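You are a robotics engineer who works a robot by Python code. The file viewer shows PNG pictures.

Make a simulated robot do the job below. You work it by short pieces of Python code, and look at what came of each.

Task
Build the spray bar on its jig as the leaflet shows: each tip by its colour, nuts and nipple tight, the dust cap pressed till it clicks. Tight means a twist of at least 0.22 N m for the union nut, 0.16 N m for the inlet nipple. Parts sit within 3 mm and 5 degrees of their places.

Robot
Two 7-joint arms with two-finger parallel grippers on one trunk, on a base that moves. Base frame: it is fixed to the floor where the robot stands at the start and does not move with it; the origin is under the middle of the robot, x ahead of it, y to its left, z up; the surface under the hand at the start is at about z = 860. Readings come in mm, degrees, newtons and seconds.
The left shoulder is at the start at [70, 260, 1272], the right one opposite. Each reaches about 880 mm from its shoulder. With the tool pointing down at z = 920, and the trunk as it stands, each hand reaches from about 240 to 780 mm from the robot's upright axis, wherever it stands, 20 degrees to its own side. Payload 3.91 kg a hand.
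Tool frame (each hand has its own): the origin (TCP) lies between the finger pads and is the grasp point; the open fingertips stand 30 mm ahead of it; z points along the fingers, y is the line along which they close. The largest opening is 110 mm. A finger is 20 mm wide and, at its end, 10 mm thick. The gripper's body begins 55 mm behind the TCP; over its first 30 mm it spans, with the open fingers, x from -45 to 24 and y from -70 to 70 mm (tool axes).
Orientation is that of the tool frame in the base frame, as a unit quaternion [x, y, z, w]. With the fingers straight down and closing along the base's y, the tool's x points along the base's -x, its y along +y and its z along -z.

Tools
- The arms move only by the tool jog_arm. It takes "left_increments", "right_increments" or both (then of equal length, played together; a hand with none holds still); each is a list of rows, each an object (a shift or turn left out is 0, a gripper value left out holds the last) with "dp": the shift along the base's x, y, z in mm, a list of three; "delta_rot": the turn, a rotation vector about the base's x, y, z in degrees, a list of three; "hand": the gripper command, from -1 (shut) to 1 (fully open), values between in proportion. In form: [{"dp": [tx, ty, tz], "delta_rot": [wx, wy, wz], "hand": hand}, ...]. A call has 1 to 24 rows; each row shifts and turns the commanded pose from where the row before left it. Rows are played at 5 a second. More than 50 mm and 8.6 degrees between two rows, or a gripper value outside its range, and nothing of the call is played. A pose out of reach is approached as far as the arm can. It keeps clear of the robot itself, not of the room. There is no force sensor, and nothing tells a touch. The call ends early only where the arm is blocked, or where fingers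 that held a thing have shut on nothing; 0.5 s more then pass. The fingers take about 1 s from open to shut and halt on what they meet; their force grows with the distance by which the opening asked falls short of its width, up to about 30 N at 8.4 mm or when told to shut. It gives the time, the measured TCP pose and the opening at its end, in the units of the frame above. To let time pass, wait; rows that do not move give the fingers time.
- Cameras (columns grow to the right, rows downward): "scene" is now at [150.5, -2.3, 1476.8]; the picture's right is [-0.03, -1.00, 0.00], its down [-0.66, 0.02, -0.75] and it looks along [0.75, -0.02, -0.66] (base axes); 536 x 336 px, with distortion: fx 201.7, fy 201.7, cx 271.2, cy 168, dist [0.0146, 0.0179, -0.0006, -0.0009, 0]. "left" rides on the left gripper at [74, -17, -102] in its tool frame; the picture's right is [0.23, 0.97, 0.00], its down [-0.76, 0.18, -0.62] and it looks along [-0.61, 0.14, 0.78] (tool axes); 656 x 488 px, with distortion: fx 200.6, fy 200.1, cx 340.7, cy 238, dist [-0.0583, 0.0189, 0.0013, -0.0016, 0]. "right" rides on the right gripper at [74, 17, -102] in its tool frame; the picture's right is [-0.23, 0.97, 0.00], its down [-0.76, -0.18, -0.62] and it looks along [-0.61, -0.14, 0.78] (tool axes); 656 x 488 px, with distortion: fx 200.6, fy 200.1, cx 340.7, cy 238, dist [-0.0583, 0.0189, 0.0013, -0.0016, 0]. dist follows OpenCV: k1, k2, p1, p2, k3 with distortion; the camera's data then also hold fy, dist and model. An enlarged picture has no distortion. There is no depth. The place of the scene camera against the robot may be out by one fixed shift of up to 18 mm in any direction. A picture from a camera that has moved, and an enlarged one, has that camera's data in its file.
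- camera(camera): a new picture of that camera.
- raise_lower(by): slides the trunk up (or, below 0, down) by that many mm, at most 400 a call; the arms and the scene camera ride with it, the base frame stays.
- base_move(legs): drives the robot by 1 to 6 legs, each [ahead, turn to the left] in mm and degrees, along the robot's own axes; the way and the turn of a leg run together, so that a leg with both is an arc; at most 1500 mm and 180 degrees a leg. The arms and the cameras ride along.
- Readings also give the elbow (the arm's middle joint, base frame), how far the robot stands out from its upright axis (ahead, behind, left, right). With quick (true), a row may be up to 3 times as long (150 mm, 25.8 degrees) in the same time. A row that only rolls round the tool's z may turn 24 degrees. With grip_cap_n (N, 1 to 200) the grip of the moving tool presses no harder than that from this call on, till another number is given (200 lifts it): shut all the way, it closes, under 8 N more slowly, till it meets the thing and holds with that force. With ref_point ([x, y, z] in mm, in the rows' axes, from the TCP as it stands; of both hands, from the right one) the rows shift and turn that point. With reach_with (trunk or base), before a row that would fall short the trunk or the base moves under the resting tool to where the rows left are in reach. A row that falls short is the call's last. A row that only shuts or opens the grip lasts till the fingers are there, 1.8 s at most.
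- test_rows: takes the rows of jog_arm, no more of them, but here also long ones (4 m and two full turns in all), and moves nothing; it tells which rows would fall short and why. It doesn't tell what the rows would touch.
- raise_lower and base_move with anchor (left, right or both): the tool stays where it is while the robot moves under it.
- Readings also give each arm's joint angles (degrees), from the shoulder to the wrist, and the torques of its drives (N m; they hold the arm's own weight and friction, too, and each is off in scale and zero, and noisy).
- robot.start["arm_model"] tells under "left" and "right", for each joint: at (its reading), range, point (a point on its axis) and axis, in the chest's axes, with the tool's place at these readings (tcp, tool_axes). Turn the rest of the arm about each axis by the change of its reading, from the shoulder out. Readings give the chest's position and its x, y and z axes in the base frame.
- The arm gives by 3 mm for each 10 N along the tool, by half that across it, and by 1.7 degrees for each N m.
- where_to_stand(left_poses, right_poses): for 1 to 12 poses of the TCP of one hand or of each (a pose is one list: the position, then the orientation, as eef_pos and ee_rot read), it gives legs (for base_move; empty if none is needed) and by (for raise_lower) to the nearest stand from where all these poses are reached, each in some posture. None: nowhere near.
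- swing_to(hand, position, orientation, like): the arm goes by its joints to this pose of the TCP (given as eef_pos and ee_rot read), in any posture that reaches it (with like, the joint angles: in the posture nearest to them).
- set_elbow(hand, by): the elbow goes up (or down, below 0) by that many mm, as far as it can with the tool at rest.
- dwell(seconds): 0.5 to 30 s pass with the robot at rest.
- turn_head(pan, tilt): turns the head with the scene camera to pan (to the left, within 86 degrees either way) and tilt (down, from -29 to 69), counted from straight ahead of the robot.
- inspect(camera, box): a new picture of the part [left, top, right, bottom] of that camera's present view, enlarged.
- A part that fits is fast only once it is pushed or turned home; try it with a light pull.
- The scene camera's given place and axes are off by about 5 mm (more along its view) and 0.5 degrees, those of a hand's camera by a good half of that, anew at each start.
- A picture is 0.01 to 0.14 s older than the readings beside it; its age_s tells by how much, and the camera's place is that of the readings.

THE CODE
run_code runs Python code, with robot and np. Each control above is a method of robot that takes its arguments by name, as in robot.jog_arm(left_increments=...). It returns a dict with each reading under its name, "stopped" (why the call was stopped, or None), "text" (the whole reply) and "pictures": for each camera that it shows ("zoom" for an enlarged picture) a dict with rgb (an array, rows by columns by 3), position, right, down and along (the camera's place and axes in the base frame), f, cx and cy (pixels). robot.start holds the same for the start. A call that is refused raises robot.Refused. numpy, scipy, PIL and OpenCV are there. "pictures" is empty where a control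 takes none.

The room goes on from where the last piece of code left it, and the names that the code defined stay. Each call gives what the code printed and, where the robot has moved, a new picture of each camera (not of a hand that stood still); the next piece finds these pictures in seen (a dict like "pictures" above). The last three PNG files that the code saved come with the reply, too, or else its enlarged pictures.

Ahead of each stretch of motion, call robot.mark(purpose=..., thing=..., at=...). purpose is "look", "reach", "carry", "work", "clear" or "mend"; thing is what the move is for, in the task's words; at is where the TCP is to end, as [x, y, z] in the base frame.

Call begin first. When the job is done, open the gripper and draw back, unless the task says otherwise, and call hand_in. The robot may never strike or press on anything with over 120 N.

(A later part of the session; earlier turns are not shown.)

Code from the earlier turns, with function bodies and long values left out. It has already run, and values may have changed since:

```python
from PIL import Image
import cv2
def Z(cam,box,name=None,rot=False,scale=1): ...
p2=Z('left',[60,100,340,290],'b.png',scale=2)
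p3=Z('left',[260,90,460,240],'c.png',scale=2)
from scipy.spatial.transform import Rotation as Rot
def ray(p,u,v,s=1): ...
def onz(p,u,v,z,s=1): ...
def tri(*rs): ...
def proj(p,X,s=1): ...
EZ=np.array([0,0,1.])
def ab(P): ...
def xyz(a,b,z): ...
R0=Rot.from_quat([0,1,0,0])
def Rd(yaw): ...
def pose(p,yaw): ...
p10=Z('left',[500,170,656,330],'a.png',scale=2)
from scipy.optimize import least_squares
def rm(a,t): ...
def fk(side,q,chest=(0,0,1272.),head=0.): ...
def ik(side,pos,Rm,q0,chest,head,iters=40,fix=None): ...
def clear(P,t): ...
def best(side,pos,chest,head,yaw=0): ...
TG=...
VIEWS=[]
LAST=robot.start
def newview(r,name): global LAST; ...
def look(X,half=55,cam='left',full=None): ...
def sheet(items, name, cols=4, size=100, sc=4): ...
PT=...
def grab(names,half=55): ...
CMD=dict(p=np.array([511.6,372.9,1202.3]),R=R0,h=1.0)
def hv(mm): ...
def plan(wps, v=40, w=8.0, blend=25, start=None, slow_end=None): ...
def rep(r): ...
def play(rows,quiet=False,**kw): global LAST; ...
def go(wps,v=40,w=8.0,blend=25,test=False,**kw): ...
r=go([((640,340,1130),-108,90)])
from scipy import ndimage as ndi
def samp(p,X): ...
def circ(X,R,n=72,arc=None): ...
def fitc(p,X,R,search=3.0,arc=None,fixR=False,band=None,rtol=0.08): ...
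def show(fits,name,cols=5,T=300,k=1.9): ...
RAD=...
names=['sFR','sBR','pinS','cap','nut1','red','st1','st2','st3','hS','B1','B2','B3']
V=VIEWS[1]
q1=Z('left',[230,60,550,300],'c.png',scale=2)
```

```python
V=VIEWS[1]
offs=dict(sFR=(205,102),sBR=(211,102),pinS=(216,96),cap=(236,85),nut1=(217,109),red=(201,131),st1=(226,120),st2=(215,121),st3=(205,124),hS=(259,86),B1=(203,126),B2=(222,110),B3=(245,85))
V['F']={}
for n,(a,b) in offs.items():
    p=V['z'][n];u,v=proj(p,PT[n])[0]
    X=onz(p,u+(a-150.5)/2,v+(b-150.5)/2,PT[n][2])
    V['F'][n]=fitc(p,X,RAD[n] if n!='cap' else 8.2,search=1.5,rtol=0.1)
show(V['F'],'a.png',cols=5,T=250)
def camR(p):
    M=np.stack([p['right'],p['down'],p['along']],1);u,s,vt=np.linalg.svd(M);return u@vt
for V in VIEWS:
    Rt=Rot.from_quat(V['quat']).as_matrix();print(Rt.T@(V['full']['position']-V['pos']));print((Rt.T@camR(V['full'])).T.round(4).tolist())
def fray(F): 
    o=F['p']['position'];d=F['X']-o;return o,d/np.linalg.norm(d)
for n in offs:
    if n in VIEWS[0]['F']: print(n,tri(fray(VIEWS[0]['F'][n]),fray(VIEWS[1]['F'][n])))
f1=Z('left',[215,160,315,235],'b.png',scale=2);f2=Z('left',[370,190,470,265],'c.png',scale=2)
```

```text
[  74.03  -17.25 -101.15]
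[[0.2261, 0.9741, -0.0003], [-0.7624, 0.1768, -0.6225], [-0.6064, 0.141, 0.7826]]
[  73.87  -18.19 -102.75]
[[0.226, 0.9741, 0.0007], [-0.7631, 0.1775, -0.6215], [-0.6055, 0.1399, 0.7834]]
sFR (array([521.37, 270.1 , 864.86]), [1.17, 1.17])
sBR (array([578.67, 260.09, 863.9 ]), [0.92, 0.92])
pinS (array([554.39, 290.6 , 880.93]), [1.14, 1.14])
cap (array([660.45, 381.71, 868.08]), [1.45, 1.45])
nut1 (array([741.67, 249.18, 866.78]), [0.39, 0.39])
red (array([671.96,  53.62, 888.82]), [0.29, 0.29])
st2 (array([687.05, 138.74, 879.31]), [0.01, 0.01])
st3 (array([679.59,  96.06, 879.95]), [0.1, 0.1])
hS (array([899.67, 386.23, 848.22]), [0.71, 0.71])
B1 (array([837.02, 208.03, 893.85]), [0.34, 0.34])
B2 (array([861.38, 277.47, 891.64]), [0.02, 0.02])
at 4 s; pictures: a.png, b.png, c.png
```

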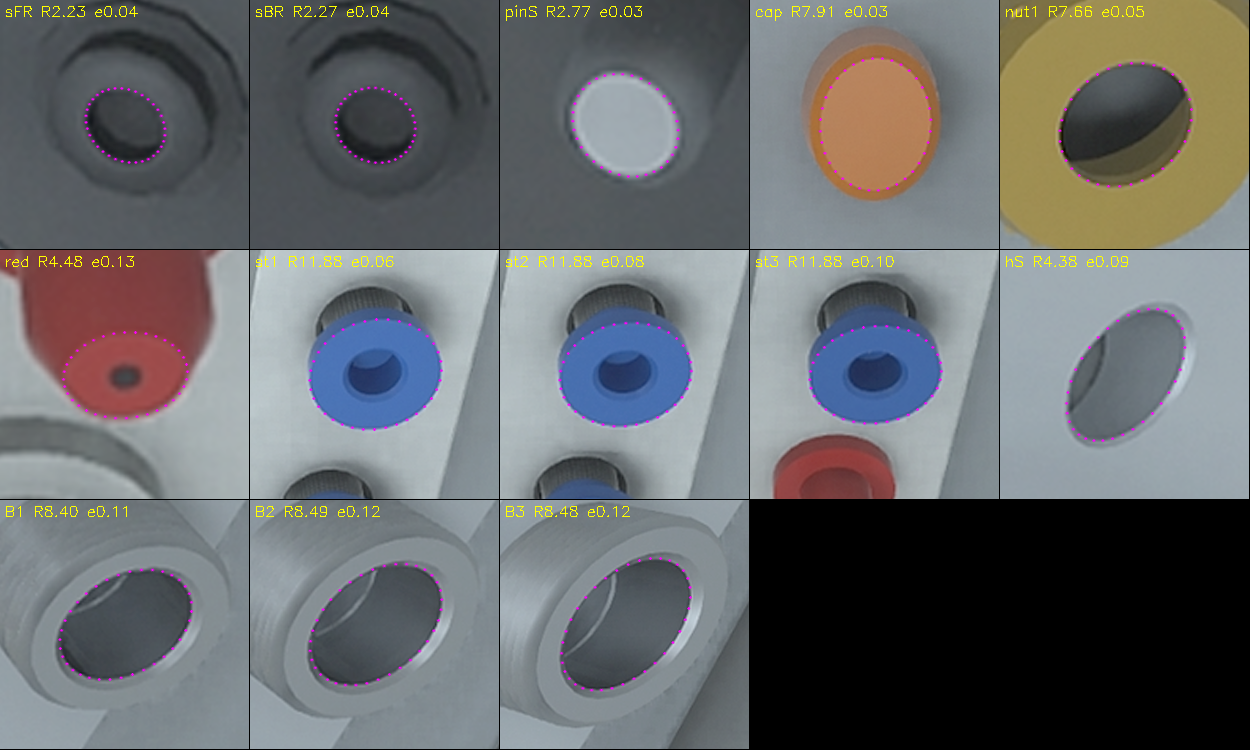

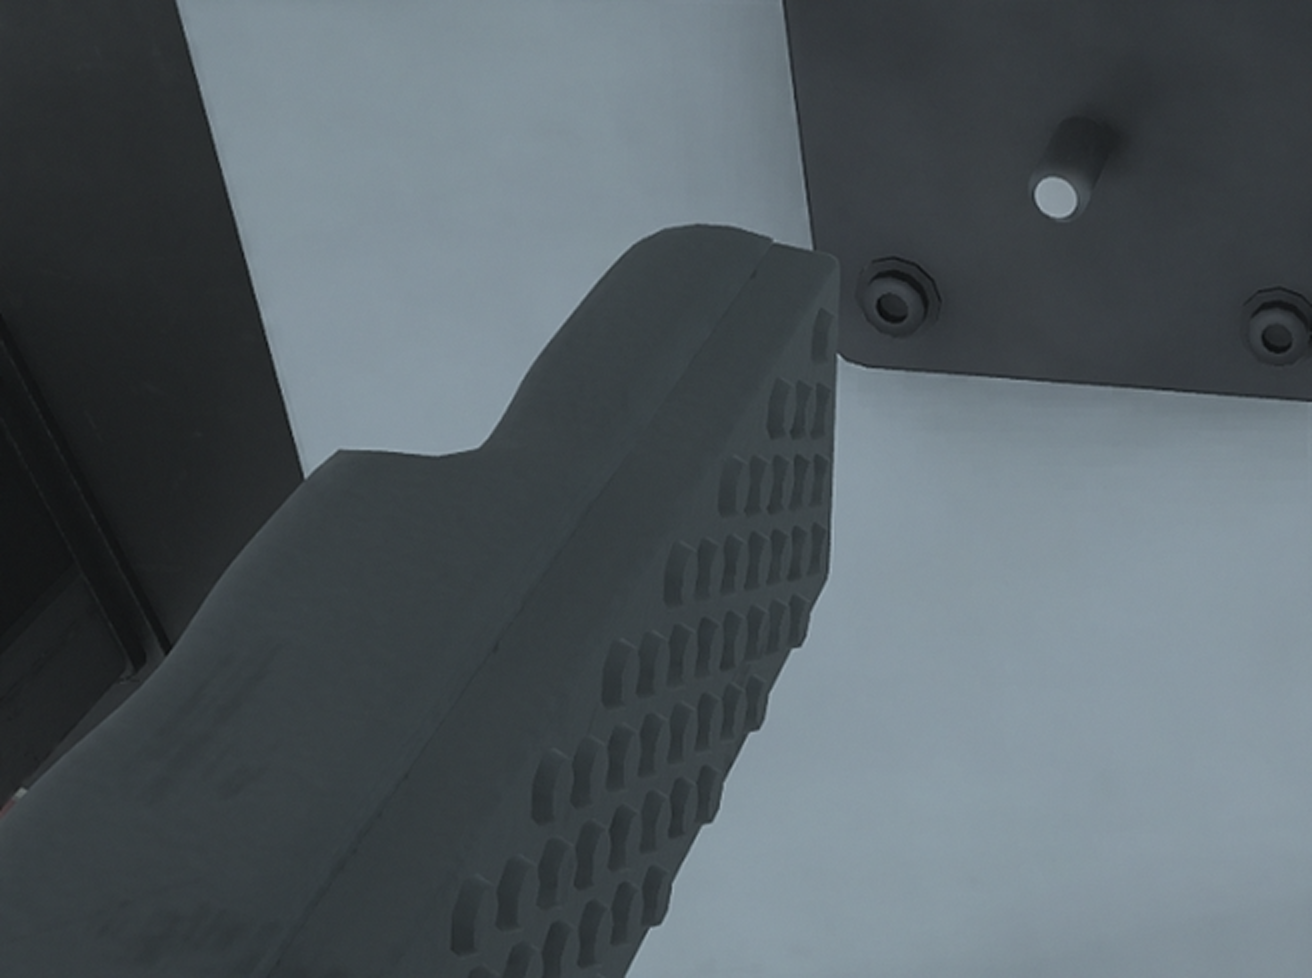

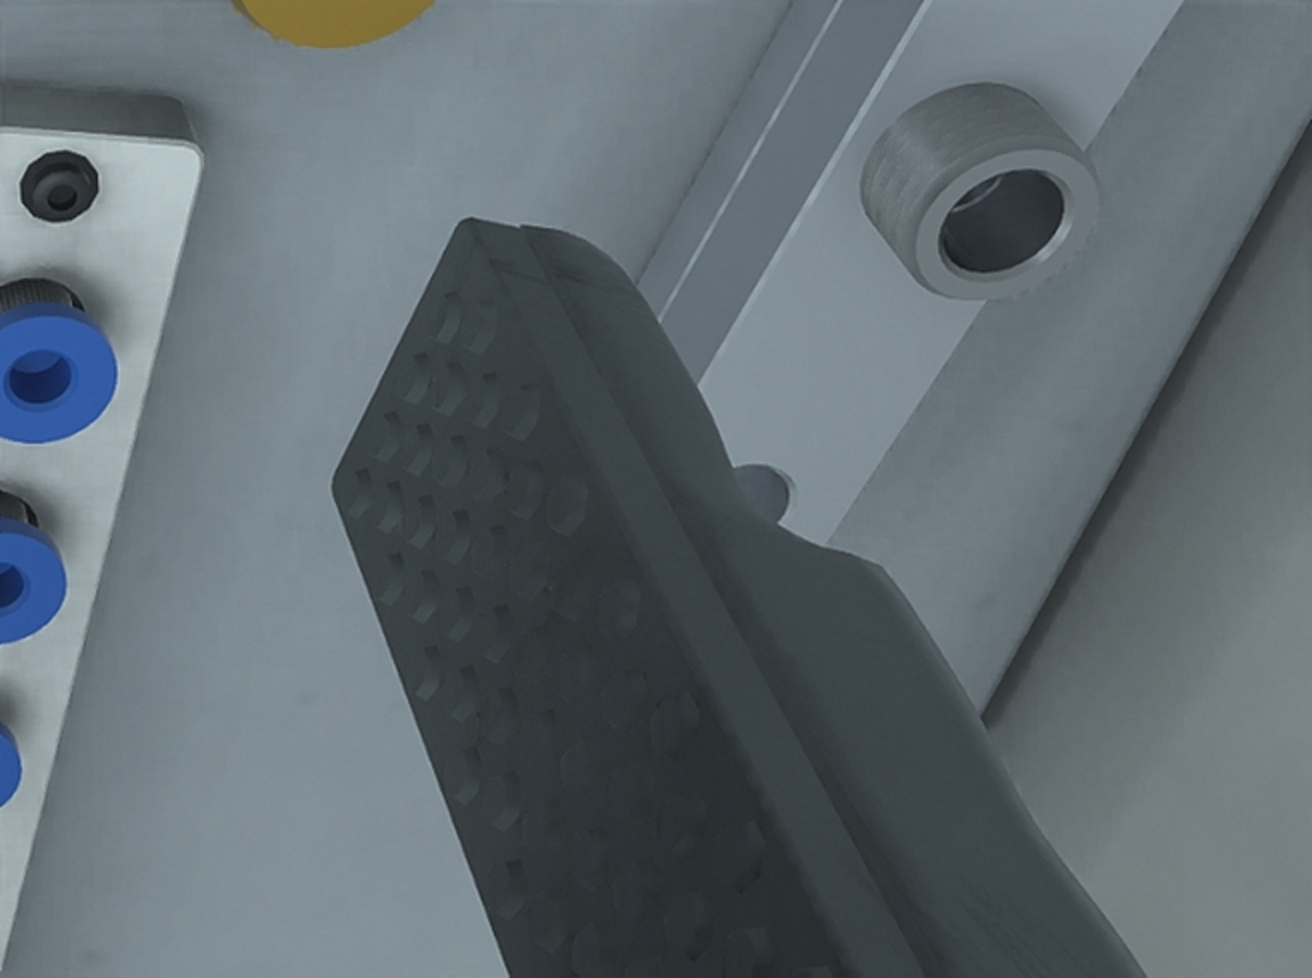

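```python
def nrm(p,X):
    c=np.array([(X-p['position'])@p[k] for k in ('right','down','along')]);return c[:2]/c[2]
def pn(p,u,v,s=1):
    o,d=ray(p,u,v,s);return nrm(p,o+d)
FING=[((10,-45,30),pn(f1,839,254,2)),((-10,-45,30),pn(f1,829,580,2)),((10,45,30),pn(f2,466,214,2)),((-10,45,30),pn(f2,329,487,2))]
GROUPS=[['sFR','sBR','sFL','sBL'],['pinS','pinB'],['st1','st2','st3'],['green','yel','white','red'],['B1','B2','B3']]
MOUNT=dict(dt=np.zeros(3),dr=np.zeros(3))
def mount0():
    ts=[];rs=[]
    for V in VIEWS:
        Rt=Rot.from_quat(V['quat']).as_matrix();ts.append(Rt.T@(V['full']['position']-V['pos']));rs.append(Rt.T@camR(V['full']))
    return np.clip(np.mean(ts,0),[73.5,-17.5,-102.5],[74.5,-16.5,-101.5]),Rot.from_matrix(np.array(rs)).mean().as_matrix()
from scipy.sparse import lil_matrix
def BA(sp=0.5,sr=0.06,verbose=True,views=None,usef=True):
    t0,Rm0=mount0()
    VS=[V for V in (views or VIEWS) if V.get('F')]
    names=sorted({n for V in VS for n in V['F']});ni={n:i for i,n in enumerate(names)}
    obs=[(i,ni[n],nrm(F['p'],F['X']),F.get('w',1)) for i,V in enumerate(VS) for n,F in V['F'].items()]
    oi=np.array([o[0] for o in obs]);oj=np.array([o[1] for o in obs]);ox=np.array([o[2] for o in obs]);ow=np.array([o[3] for o in obs])
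    Rg=np.array([camR(V['full']) for V in VS]);tg=np.array([V['full']['position'] for V in VS])
    nv=len(VS);P0=np.array([PT[n] for n in names]);st=np.array([V.get('stand',0) for V in VS]);ns=st.max()+1
    def un(x): return x[:3],x[3:6],x[6:9],x[9:9+6*nv].reshape(nv,6),x[9+6*nv:9+6*nv+3*len(names)].reshape(-1,3),x[9+6*nv+3*len(names):].reshape(ns,3)
    def cams(x):
        dt,dr,ff,vv,P,so=un(x)
        Rv=Rot.from_rotvec(np.radians(vv[:,3:])).as_matrix()@Rg
        Rc=Rv@Rot.from_rotvec(np.radians(dr)).as_matrix();tc=tg+vv[:,:3]+Rv@dt
        Rs=Rot.from_rotvec(np.radians(so[st,2])[:,None]*EZ).as_matrix()
        return Rs@Rc,np.einsum('nij,nj->ni',Rs,tc)+np.c_[so[st,:2],np.zeros(nv)]
    def f(x):
        dt,dr,ff,vv,P,so=un(x);Rc,tc=cams(x)
        c=np.einsum('nji,nj->ni',Rc[oi],P[oj]-tc[oi])
        r=[((c[:,:2]/c[:,2:]-ox)*ow[:,None]/np.hypot(0.0003,0.05/c[:,2:])).ravel(),dt/2.5,dr/0.3,(vv[:,:3]/sp).ravel(),(vv[:,3:]/sr).ravel(),((P-P0)/100).ravel(),so[0]*100,(so[1:]/[3,3,0.3]).ravel()]
        for g in GROUPS:
            z=[P[ni[n],2] for n in g if n in ni]
            if len(z)>1: r.append((np.array(z)-np.mean(z))/0.1)
        Rm=Rm0@Rot.from_rotvec(np.radians(dr)).as_matrix();tm=t0+Rm0@dt
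        if usef:
          for X,o in FING:
            X=np.array(X,float);X=X+ff*np.sign(X);c=Rm.T@(X-tm);r.append((c[:2]/c[2]-o)/0.002)
        r.append(ff/0.7)
        return np.concatenate(r)
    x0=np.r_[MOUNT['dt'],MOUNT['dr'],np.zeros(3+6*nv),P0.ravel(),np.zeros(3*ns)]
    s=least_squares(f,x0,loss='soft_l1',f_scale=2.)
    dt,dr,ff,vv,P,so=un(s.x);sd=np.sqrt(np.diag(np.linalg.inv(s.jac.T@s.jac)))
    MOUNT.update(dt=dt,dr=dr,R=Rm0@Rot.from_rotvec(np.radians(dr)).as_matrix(),t=t0+Rm0@dt,so=so)
    Rc,tc=cams(s.x)
    for i,V in enumerate(VS): V['Rc']=Rc[i];V['tc']=tc[i]
    for n in names: PT[n]=P[ni[n]].copy()
    print('dt',dt,sd[:3],'dr',dr,sd[3:6],'ff',ff,'mount',MOUNT['t'],'stand',so[1:],'cost',round(s.cost,1),'n',len(obs))
    e=np.linalg.norm(s.fun[:2*len(obs)].reshape(-1,2),axis=1)
    print('bad',[(VS[o[0]]['name'],names[o[1]],round(x,1)) for o,x in zip(obs,e) if x>3])
    if verbose:
        for i,V in enumerate(VS): print(' ',V['name'],vv[i])
        sP=un(sd)[4]
        for n in names:
            rr=[F['R']*np.linalg.norm(PT[n]-V['tc'])/np.linalg.norm(F['X']-F['p']['position']) for V in VS for m,F in V['F'].items() if m==n]
            RAD[n]=float(np.median(rr))
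            print(' ',n,PT[n],'sd',sP[ni[n]],'ab',ab(PT[n])[:2],'R',np.array(rr))
VIEWS[0]['F']['cap']['w']=0.4
for V in VIEWS:
    for n in ('B1','B2','B3','hS'):
        if n in V['F']: V['F'][n]['w']=0.5
BA(usef=False,verbose=False)
BA()
```

```text
dt [0.29 3.29 2.4 ] [1.51 2.31 2.53] dr [-0.1  -0.1  -0.17] [0.1  0.2  0.25] ff [-0. -0.  0.] mount [  70.05  -16.3  -102.12] stand [] cost 2.4 n 31
bad []
dt [-0.19  1.49  6.17] [0.38 0.55 1.47] dr [-0.09 -0.16 -0.03] [0.1  0.13 0.13] ff [-0.18  0.61 -0.17] mount [ 69.04 -16.55 -98.04] stand [] cost 3.8 n 31
bad []
  start [ 0.03  0.08  0.15 -0.   -0.01  0.  ]
  v1 [-0.03 -0.08 -0.15  0.01  0.   -0.  ]
  B1 [823.74 214.94 910.45] sd [1.83 1.42 2.56] ab [776.97 347.95] R [8.16 8.23]
  B2 [845.06 281.3  910.45] sd [1.96 1.18 2.57] ab [787.04 416.92] R [8.17 8.31]
  B3 [866.44 347.48 910.45] sd [2.15 1.09 2.57] ab [797.21 485.72] R [8.3]
  cap [657.68 379.33 882.7 ] sd [0.69 0.68 2.23] ab [586.05 482.68] R [8.3  7.94]
  green [647.87 -59.04 901.04] sd [1.36 2.61 2.33] ab [648.73  48.7 ] R [4.48]
  hS [878.41 383.41 872.77] sd [2.86 1.15 3.85] ab [803.08 523.13] R [4.29 4.39]
  nip [637.62 -92.71 914.62] sd [31.34 72.1  61.85] ab [644.17  13.8 ] R [3.57]
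  nut1 [734.38 253.33 883.11] sd [1.13 1.   2.37] ab [682.5  371.07] R [7.65 7.68]
  pinB [604.25 572.63 892.83] sd [0.98 1.48 1.94] ab [501.45 664.51] R [4.22]
  pinS [556.43 291.93 892.83] sd [0.58 0.63 1.94] ab [500.62 379.76] R [2.83 2.81]
  red [668.91  64.62 901.04] sd [1.13 1.86 2.32] ab [649.07 174.14] R [4.46 4.48]
  sBL [635.84 592.44 877.  ] sd [1.1  1.64 2.08] ab [529.34 689.25] R [2.3]
  sBR [579.67 262.74 876.99] sd [0.6  0.74 2.08] ab [528.36 354.81] R [2.33 2.29]
  sFL [580.89 601.81 877.  ] sd [1.03 1.68 2.08] ab [473.59 689.43] R [2.29]
  sFR [524.64 272.12 877.  ] sd [0.66 0.71 2.08] ab [472.53 354.98] R [2.31 2.25]
  st1 [690.15 188.14 892.92] sd [0.97 1.21 2.28] ab [649.63 299.46] R [11.93]
  st2 [683.12 146.96 892.91] sd [1.02 1.39 2.28] ab [649.5  257.69] R [11.9  11.93]
  st3 [676.14 105.66 892.92] sd [1.06 1.61 2.28] ab [649.42 215.81] R [11.93 11.93]
  white [662.17  23.3  901.04] sd [1.21 2.11 2.33] ab [649.24 132.27] R [4.52]
  yel [654.87 -17.83 901.04] sd [1.28 2.36 2.33] ab [648.83  90.5 ] R [4.43]
at 4 s; pictures: none, as the robot has not moved
```

```python
def fix(p,V=None):
    V=V or VIEWS[-1]
    if 'Rc' in V: Rc,tc=V['Rc'],V['tc']
    else:
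        Rg=camR(V['full']);Rc=Rg@Rot.from_rotvec(np.radians(MOUNT['dr'])).as_matrix();tc=V['full']['position']+Rg@MOUNT['dt']
        k=V.get('stand',0)
        if k<len(MOUNT['so']):
            so=MOUNT['so'][k];Rs=rm(EZ,np.radians(so[2]));Rc=Rs@Rc;tc=Rs@tc+np.r_[so[:2],0]
    q=dict(p);q.update(position=tc,right=Rc[:,0],down=Rc[:,1],along=Rc[:,2]);return q
Q1=fix(q1);P2=fix(p2,VIEWS[0]);P3=fix(p3,VIEWS[0])
print('stand corner',tri(ray(Q1,446,761,2),ray(P2,658,268,2)))
print('jig corner BR bottom?',onz(Q1,368,535,872,2))
for z in (858,862):
    print(z,'back edge',[ab(onz(Q1,u,v,z,2)) for u,v in ((1270,0),(1040,437),(868,754))],ab(onz(P2,0,500,z,2)),ab(onz(P2,550,655,z,2)))
def ortho(p,c,ex,ey,w,h,name=None,sc=8,grid=10,g=0.75):
    xs=(np.arange(int(w*sc))+0.5)/sc-w/2;ys=h/2-(np.arange(int(h*sc))+0.5)/sc
    X=np.array(c,float)+xs[None,:,None]*np.array(ex)+ys[:,None,None]*np.array(ey)
    uv=proj(p,X.reshape(-1,3)).reshape(len(ys),len(xs),2).astype(np.float32)
    t=cv2.remap(p['rgb'],uv[...,0],uv[...,1],cv2.INTER_CUBIC);t=(255*(t/255.)**g).astype(np.uint8)
    o=t.copy()
    for x in np.arange(-(w//2//grid)*grid,w/2,grid):
        i=int(round((x+w/2)*sc-0.5));cv2.line(o,(i,0),(i,len(ys)),(255,0,0) if abs(x)<1e-6 else (255,255,0),1);cv2.putText(t,'%g'%x,(i+2,12),0,0.4,(255,0,0),1);cv2.putText(o,'%g'%x,(i+2,12),0,0.4,(255,0,0),1)
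    for y in np.arange(-(h//2//grid)*grid,h/2,grid):
        j=int(round((h/2-y)*sc-0.5));cv2.line(o,(0,j),(len(xs),j),(255,0,0) if abs(y)<1e-6 else (255,255,0),1);cv2.putText(t,'%g'%y,(2,j-2),0,0.4,(255,0,0),1);cv2.putText(o,'%g'%y,(2,j-2),0,0.4,(255,0,0),1)
    t=cv2.addWeighted(t,0.65,o,0.35,0)
    if name: Image.fromarray(t).save(name)
    return t
eb=PT['B3']-PT['B1'];eb[2]=0;eb/=np.linalg.norm(eb);nb=np.cross(eb,EZ);print(eb,nb,np.degrees(np.arctan2(eb[1],eb[0]))-90)
za=fix(look(PT['B3']+15*eb-20*EZ,45));Image.fromarray(cv2.resize(za['rgb'],None,fx=2,fy=2,interpolation=cv2.INTER_CUBIC)).save('a.png')
zb=fix(VIEWS[0]['z']['hS'],VIEWS[0]);Image.fromarray(cv2.resize(zb['rgb'],None,fx=2,fy=2,interpolation=cv2.INTER_CUBIC)).save('b.png')
q2=Z('left',[0,120,260,400],'c.png',scale=2)
```

```text
stand corner (array([612.6 ,  92.01, 861.81]), [0.07, 0.07])
jig corner BR bottom? [589.04 251.15 872.  ]
858 back edge [array([849.59, 563.24, 858.  ]), array([852.59, 412.67, 858.  ]), array([853.29, 215.33, 858.  ])] [ 852.73 -138.51  858.  ] [854.33 122.51 858.  ]
862 back edge [array([846.55, 562.71, 862.  ]), array([849.52, 413.76, 862.  ]), array([850.2 , 218.56, 862.  ])] [ 848.43 -133.41  862.  ] [850.01 125.25 862.  ]
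[0.31 0.95 0.  ] [ 0.95 -0.31  0.  ] -17.856182449796037
at 4 s; pictures: a.png, b.png, c.png
```

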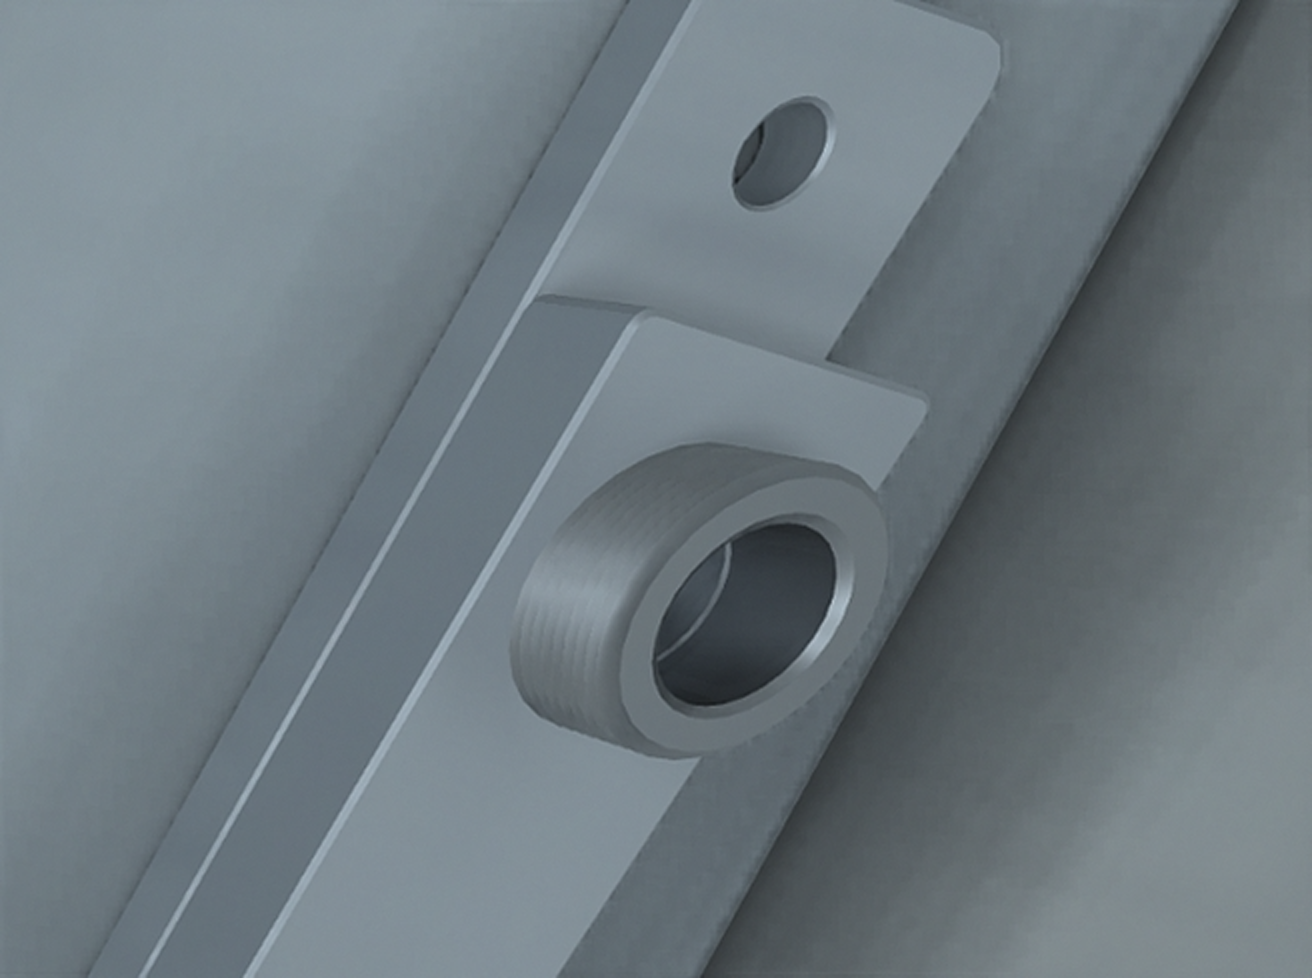

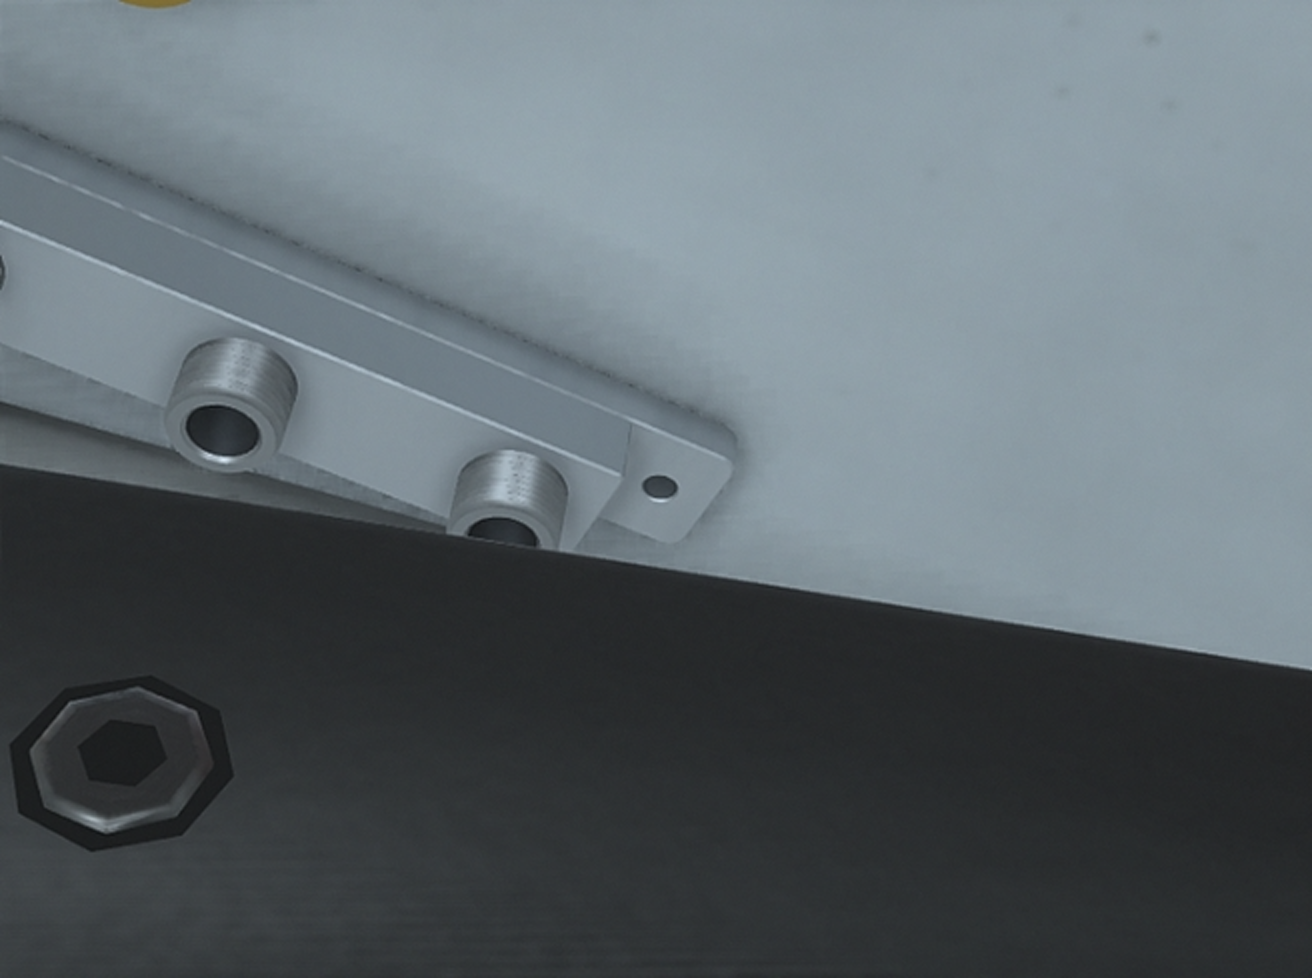

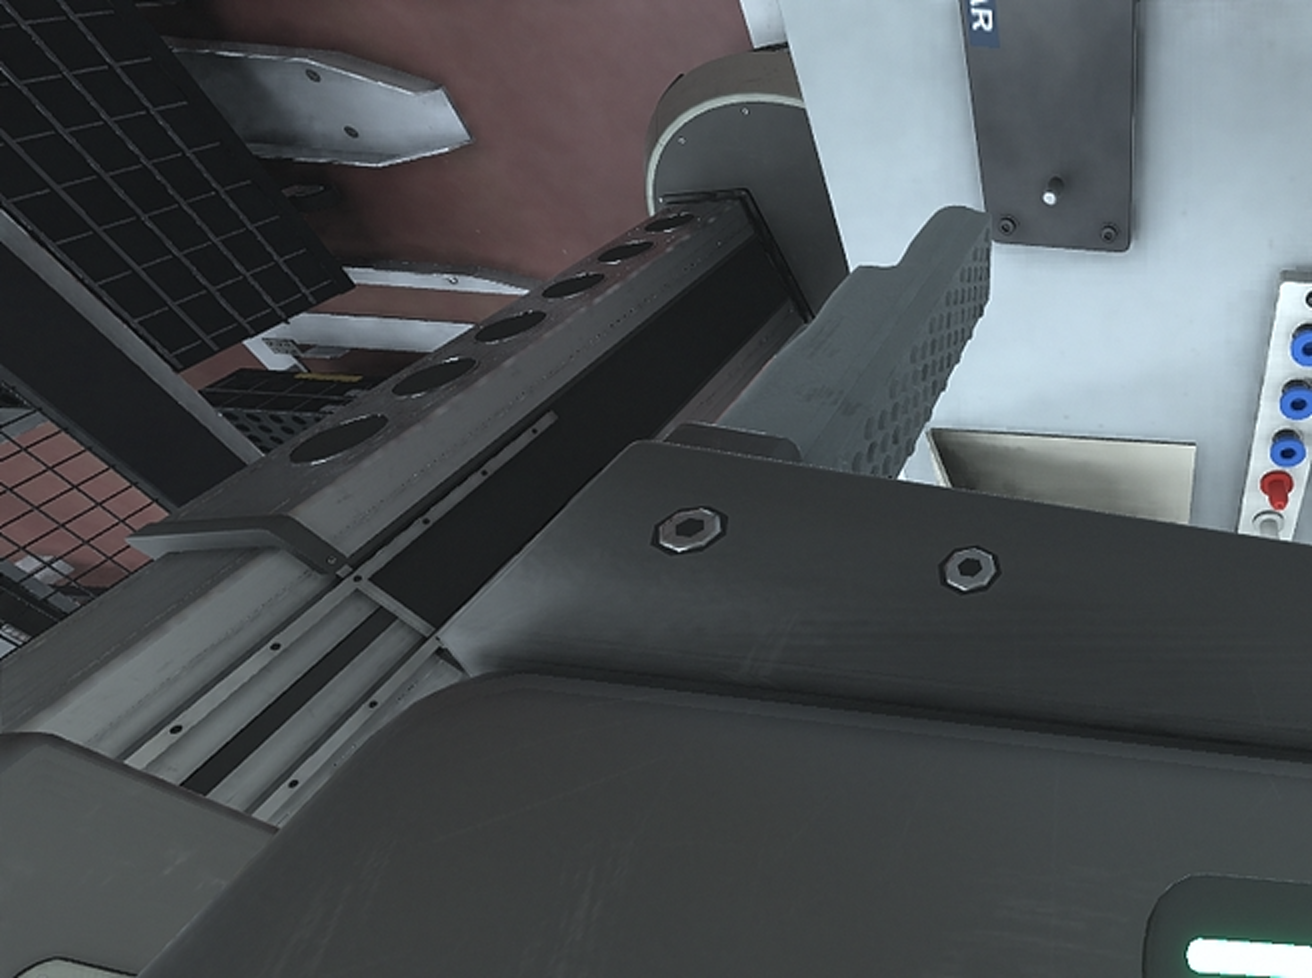

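```python
def onplane(p,u,v,P0,n,s=1):
    o,d=ray(p,u,v,s);return o+d*((P0-o)@n)/(d@n)
def bc(X): X=X-PT['B3']*[1,1,0];return np.array([X@eb,X@nb,X[2]])
print('body top near corner',bc(tri(ray(za,641,314,2),ray(zb,619,474,2))[0]),'flange/body corner',bc(tri(ray(za,537,298,2),ray(zb,629,424,2))[0]))
for z in (888,890,892,894): print(z,bc(onz(za,641,314,z,2)),bc(onz(za,932,398,z,2)))
for z in (868,870,872): print(z,bc(onz(za,537,298,z,2)),bc(onz(za,826,360,z,2)),bc(onz(za,1002,40,z,2)))
for w in (17,18,19): print(w,[bc(onplane(za,u,v,PT['B3']-w*nb,nb,2)) for u,v in ((90,975),(142,975),(248,975))])
TG.update(bar=(834,248,897),yelB=(563,330,945),inlet=(598,535,935),nut3=(574,-426,905))
for st in [(110,0,1392,-35),(110,0,1392,-65)]:
    print(st)
    for k in ('bar','yelB','inlet','nip','nut2','nut3'):
        for o in best('left',TG[k],st[:3],st[3],yaw=-99.5)[-6::2]: print('  ',k,o)
```

```text
body top near corner [ 21.21 -14.83 889.83] flange/body corner [ 21.21 -16.51 873.78]
888 [ 21.46 -13.79 888.  ] [ 22.01  21.23 888.  ]
890 [ 21.3  -15.06 890.  ] [ 21.85  19.74 890.  ]
892 [ 21.14 -16.34 892.  ] [ 21.69  18.26 892.  ]
894 [ 20.98 -17.61 894.  ] [ 21.52  16.78 894.  ]
868 [ 21.77 -13.14 868.  ] [ 24.01  21.9  868.  ] [ 51.75  19.28 868.  ]
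870 [ 21.61 -14.35 870.  ] [ 23.85  20.5  870.  ] [ 51.43  17.9  870.  ]
872 [ 21.46 -15.56 872.  ] [ 23.68  19.09 872.  ] [ 51.11  16.51 872.  ]
17 [array([-52.23, -17.  , 861.41]), array([-49.42, -17.  , 872.23]), array([-44.17, -17.  , 892.41])]
18 [array([-52.01, -18.  , 863.13]), array([-49.21, -18.  , 873.89]), array([-43.99, -18.  , 893.98])]
19 [array([-51.79, -19.  , 864.84]), array([-49.01, -19.  , 875.56]), array([-43.81, -19.  , 895.55])]
(110, 0, 1392, -35)
   bar (246, 16, array([ 48.,  59., -65.,  54., -68.,  -9.,  14.]), array([ 634.,  328., 1255.]))
   bar (259, 27, array([ 61.,  60., -95.,  58., -57.,   3.,  25.]), array([ 649.,  324., 1288.]))
   bar (268, 22, array([  76.,   59., -125.,   63.,  -43.,   13.,   38.]), array([ 664.,  308., 1320.]))
   yelB (237, 22, array([  5.,  95., -65., 122., -33., -23.,  42.]), array([ 544.,  476., 1398.]))
   yelB (237, 22, array([ 38.,  94., -95., 122., -37., -23.,  41.]), array([ 533.,  485., 1390.]))
   yelB (237, 22, array([  72.,   96., -125.,  122.,  -41.,  -23.,   41.]), array([ 520.,  493., 1379.]))
   inlet (345, 10, array([-56., 105., -50.,  90.,  17.,   8.,  38.]), array([ 589.,  436., 1417.]))
   inlet (355, 47, array([ -7., 100., -80.,  90.,  -3.,   9.,  27.]), array([ 541.,  477., 1425.]))
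   inlet (358, 37, array([  35.,  100., -110.,   90.,  -16.,    8.,   20.]), array([ 507.,  500., 1418.]))
   nip (114, 1, array([ 60.,  27., -80.,  85., -83., -25.,  79.]), array([ 652.,  116., 1224.]))
   nip (114, 20, array([  76.,   26., -110.,   89.,  -64.,  -12.,   88.]), array([ 675.,   90., 1298.]))
   nip (112, 7, array([  90.,   16., -140.,   92.,  -40.,   -2.,  101.]), array([ 669.,   34., 1371.]))
   nut2 (83, 1, array([ 57.,  12., -65.,  55., -83., -36.,  60.]), array([ 609.,   28., 1198.]))
   nut2 (137, 13, array([ 68.,  13., -95.,  62., -71., -14.,  73.]), array([ 633.,   18., 1251.]))
   nut2 (137, 22, array([  80.,    9., -125.,   68.,  -53.,    4.,   89.]), array([ 638.,  -11., 1311.]))
(110, 0, 1392, -65)
   bar (246, 42, array([-24.,  92., -65.,  74.,  -1.,  17.,  56.]), array([ 721.,  201., 1373.]))
   bar (247, 52, array([  8.,  92., -95.,  74.,  -3.,  17.,  54.]), array([ 719.,  207., 1373.]))
   bar (247, 22, array([  41.,   92., -125.,   74.,   -6.,   17.,   52.]), array([ 716.,  213., 1372.]))
   yelB (237, 11, array([-55.,  89., -80., 114.,  48., -17.,  38.]), array([ 707.,  229., 1368.]))
   yelB (237, 30, array([ -25.,   89., -110.,  114.,   48.,  -17.,   38.]), array([ 708.,  228., 1367.]))
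   yelB (237, 7, array([   4.,   89., -140.,  113.,   49.,  -17.,   38.]), array([ 708.,  226., 1364.]))
   inlet (237, 7, array([-59.,  68., -95.,  59.,  63.,   2.,  64.]), array([ 618.,  325., 1305.]))
   inlet (218, 11, array([ -44.,   65., -125.,   54.,   73.,  -10.,   74.]), array([ 618.,  314., 1273.]))
   nip (114, 12, array([ 35.,  68., -65., 114., -72., -28.,  93.]), array([ 729.,   91., 1262.]))
   nip (113, 23, array([ 57.,  69., -95., 115., -61., -25.,  96.]), array([ 743.,   67., 1301.]))
   nip (114, 22, array([  78.,   66., -125.,  116.,  -49.,  -23.,   98.]), array([ 751.,   33., 1339.]))
   nut2 (147, 8, array([ 43.,  56., -65.,  97., -76., -26.,  88.]), array([ 716.,   20., 1228.]))
   nut2 (147, 21, array([ 61.,  58., -95.,  99., -63., -20.,  93.]), array([ 734.,   -6., 1279.]))
   nut2 (147, 22, array([  79.,   54., -125.,  101.,  -48.,  -14.,  100.]), array([ 738.,  -46., 1329.]))
   nut3 (109, 3, array([ 58.,  20., -65.,  53., -81., -31.,  80.]), array([ 603., -196., 1210.]))
   nut3 (127, 15, array([ 69.,  21., -95.,  59., -69., -10.,  92.]), array([ 617., -214., 1259.]))
   nut3 (126, 22, array([  80.,   18., -125.,   66.,  -51.,    6.,  108.]), array([ 611., -240., 1313.]))
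at 4 s; pictures: none, as the robot has not moved
```

```python
robot.mark(purpose='reach',thing='spray bar',at=[834,248,897])
r=robot.raise_lower(by=120,anchor='left');rep(r)
r=robot.base_move(legs=[[110,0],[0,-35]],anchor='left');rep(r);print(r['text'])
i=newview(r,'v2');VIEWS[i]['stand']=1
```

```text
t 6.5 stop None pos [ 640.   341.9 1128.4] err [ 0.   1.9 -1.6] rerr [-0.35 -0.11  0.02] open 89.9
   q [106.9, 25.1, -133.6, 67.8, -61.0, 27.5, 26.0] tq [34.5, 0.02, 5.21, -3.58, -0.07, -0.06, 0.01] elb [415.5, 400.6, 1475.9] chest [-0.5, 0.4, 1391.2]
t 13.6 stop None pos [ 641.1  338.4 1129.1] err [ 1.1 -1.6 -0.9] rerr [-0.09 -0.07 -0.55] open 89.9
   q [128.8, 79.1, -135.3, 119.5, -80.4, 2.5, 41.9] tq [12.64, -6.86, 7.13, -1.71, 0.01, -0.17, -0.07] elb [497.3, 520.9, 1434.9] chest [112.3, 0.2, 1391.8]
t: 13.6
left_eef_pos: [641.1, 338.4, 1129.1]
left_ee_rot: [0.812, 0.584, 0.0, 0.001]
left_opening: 89.9
left_joint angles: [128.8, 79.1, -135.3, 119.5, -80.4, 2.5, 41.9]
left_joint torques: [12.64, -6.86, 7.13, -1.71, 0.01, -0.17, -0.07]
left_elbow: [497.3, 520.9, 1434.9]
right_eef_pos: [593.5, -215.5, 1336.6]
right_ee_rot: [0.199, 0.98, 0.0, -0.001]
right_opening: 110.0
right_joint angles: [139.3, -7.2, -134.5, 86.6, -39.8, 51.5, -172.1]
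right_joint torques: [18.35, 7.14, 3.09, -4.9, -0.19, -0.02, 0.01]
right_elbow: [343.7, -299.3, 1661.8]
trunk travel left (down, up): [-903.0, 37.0]
robot x, y, heading: [110.5, -0.3, -22.8]
stands out: [575.0, 284.0, 703.0, 323.0]
chest position: [112.3, 0.2, 1391.8]
chest axes: [[0.9235, -0.3837, -0.0001], [0.3837, 0.9235, -0.0003], [0.0002, 0.0003, 1.0]]
head pan, tilt: [-1.4, 41.4]
cut short: leg 2
at 14 s; pictures: scene, right
```

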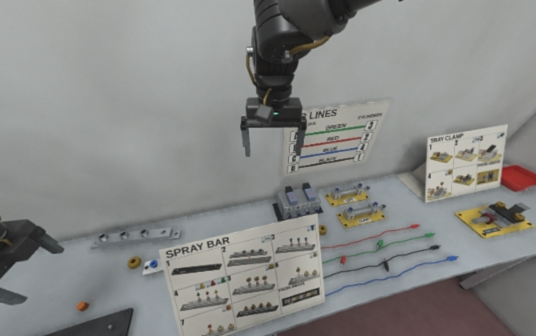

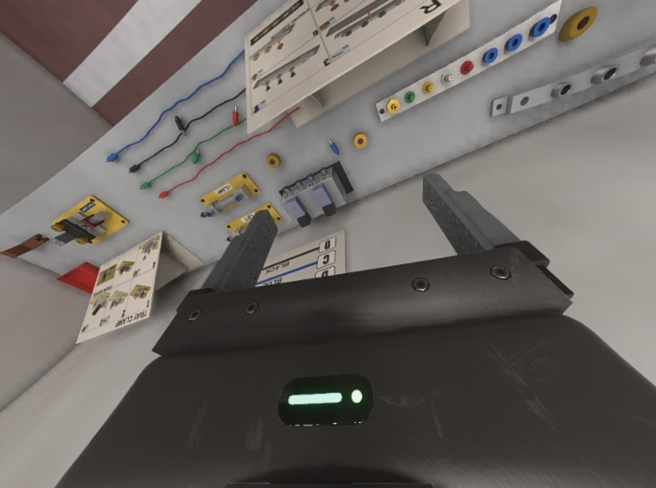

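```python
ra=Z('right',[240,60,420,230],'a.png',scale=2);rb=Z('right',[360,0,610,140],'b.png',scale=2)
RF=robot.camera(camera='right')['pictures']['right']
for st in [(112,0,1392,-22.6)]:
    for k in ('bar','yelB','inlet','str1','green','nip','nut2'):
        for o in best('left',TG[k],st[:3],st[3],yaw=-99.5)[-3:]: print('  ',k,o)
names=['sFR','sBR','pinS','cap','nut1','red','st1','st2','st3','hS','B1','B2','B3']
def measure(names,half=50,search=3,out='c.png',w={}):
    V=VIEWS[-1];V.setdefault('F',{})
    for n in names:
        p=look(PT[n],half,full=fix(V['full']));V['z'][n]=p;pf=fix(p)
        F=fitc(pf,PT[n],RAD[n],search=search,rtol=0.02);F['w']=w.get(n,0.5 if n in('B1','B2','B3','hS','cap') else 1);V['F'][n]=F
    show({n:V['F'][n] for n in names},out,T=220,cols=7)
    print({n:(V['F'][n]['X']-PT[n])[:2] for n in names})
RAD['cap']=7.94
measure(names,search=5)
```

```text
bar (245, 27, array([  71.,   38., -110.,   42.,  -57.,   12.,   23.]), array([ 630.,  292., 1279.]))
   bar (250, 22, array([  76.,   37., -125.,   47.,  -48.,   19.,   33.]), array([ 636.,  290., 1296.]))
   bar (251, 7, array([  80.,   36., -140.,   51.,  -37.,   24.,   44.]), array([ 641.,  282., 1313.]))
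   yelB (237, 25, array([  68.,   79., -110.,  119.,  -54.,  -22.,   47.]), array([ 501.,  515., 1344.]))
   yelB (237, 22, array([  80.,   77., -125.,  119.,  -50.,  -22.,   47.]), array([ 511.,  509., 1357.]))
   yelB (237, 7, array([  91.,   75., -140.,  119.,  -45.,  -21.,   48.]), array([ 524.,  500., 1371.]))
   inlet (398, 37, array([  63.,   91., -110.,   88.,  -43.,    1.,   11.]), array([ 437.,  556., 1372.]))
   inlet (398, 22, array([  78.,   91., -125.,   88.,  -43.,    1.,   11.]), array([ 436.,  557., 1371.]))
   inlet (398, 7, array([  94.,   91., -140.,   88.,  -44.,    1.,   11.]), array([ 435.,  557., 1369.]))
   str1 (154, 25, array([  75.,   51., -110.,   97.,  -59.,  -13.,   57.]), array([ 612.,  373., 1314.]))
   str1 (154, 22, array([  83.,   48., -125.,   98.,  -51.,   -9.,   61.]), array([ 625.,  356., 1342.]))
   str1 (154, 7, array([  90.,   44., -140.,   99.,  -41.,   -6.,   65.]), array([ 637.,  330., 1371.]))
   green (111, 19, array([  76.,   16., -110.,   81.,  -65.,   -9.,   79.]), array([ 637.,  144., 1295.]))
   green (110, 22, array([  84.,   12., -125.,   83.,  -53.,   -2.,   86.]), array([ 640.,  121., 1333.]))
   green (107, 7, array([  90.,    7., -140.,   86.,  -40.,    3.,   94.]), array([ 635.,   90., 1368.]))
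   nip (114, 19, array([  76.,    8., -110.,   73.,  -65.,   -7.,   79.]), array([ 623.,   95., 1292.]))
   nip (110, 22, array([  83.,    5., -125.,   76.,  -54.,    1.,   87.]), array([ 624.,   75., 1329.]))
   nip (107, 7, array([  89.,   -0., -140.,   78.,  -40.,    8.,   96.]), array([ 617.,   48., 1362.]))
   nut2 (110, 12, array([  72.,  -11., -110.,   36.,  -66.,    2.,   63.]), array([ 557.,  -10., 1266.]))
   nut2 (113, 12, array([  76.,  -11., -125.,   42.,  -57.,   13.,   75.]), array([ 562.,  -13., 1285.]))
   nut2 (110, 7, array([  80.,  -13., -140.,   48.,  -45.,   21.,   88.]), array([ 563.,  -21., 1308.]))
{'sFR': array([-0.84, -0.43]), 'sBR': array([-0.95, -0.46]), 'pinS': array([-0.98, -0.53]), 'cap': array([-0.98, -0.42]), 'nut1': array([-0.98, -0.28]), 'red': array([-0.87, -0.1 ]), 'st1': array([-0.82, -0.23]), 'st2': array([-0.95, -0.21]), 'st3': array([-0.96, -0.04]), 'hS': array([-1.34, -0.29]), 'B1': array([-1.19, -0.05]), 'B2': array([-1.17, -0.18]), 'B3': array([-1.27, -0.31])}
at 14 s; pictures: a.png, b.png, c.png
```

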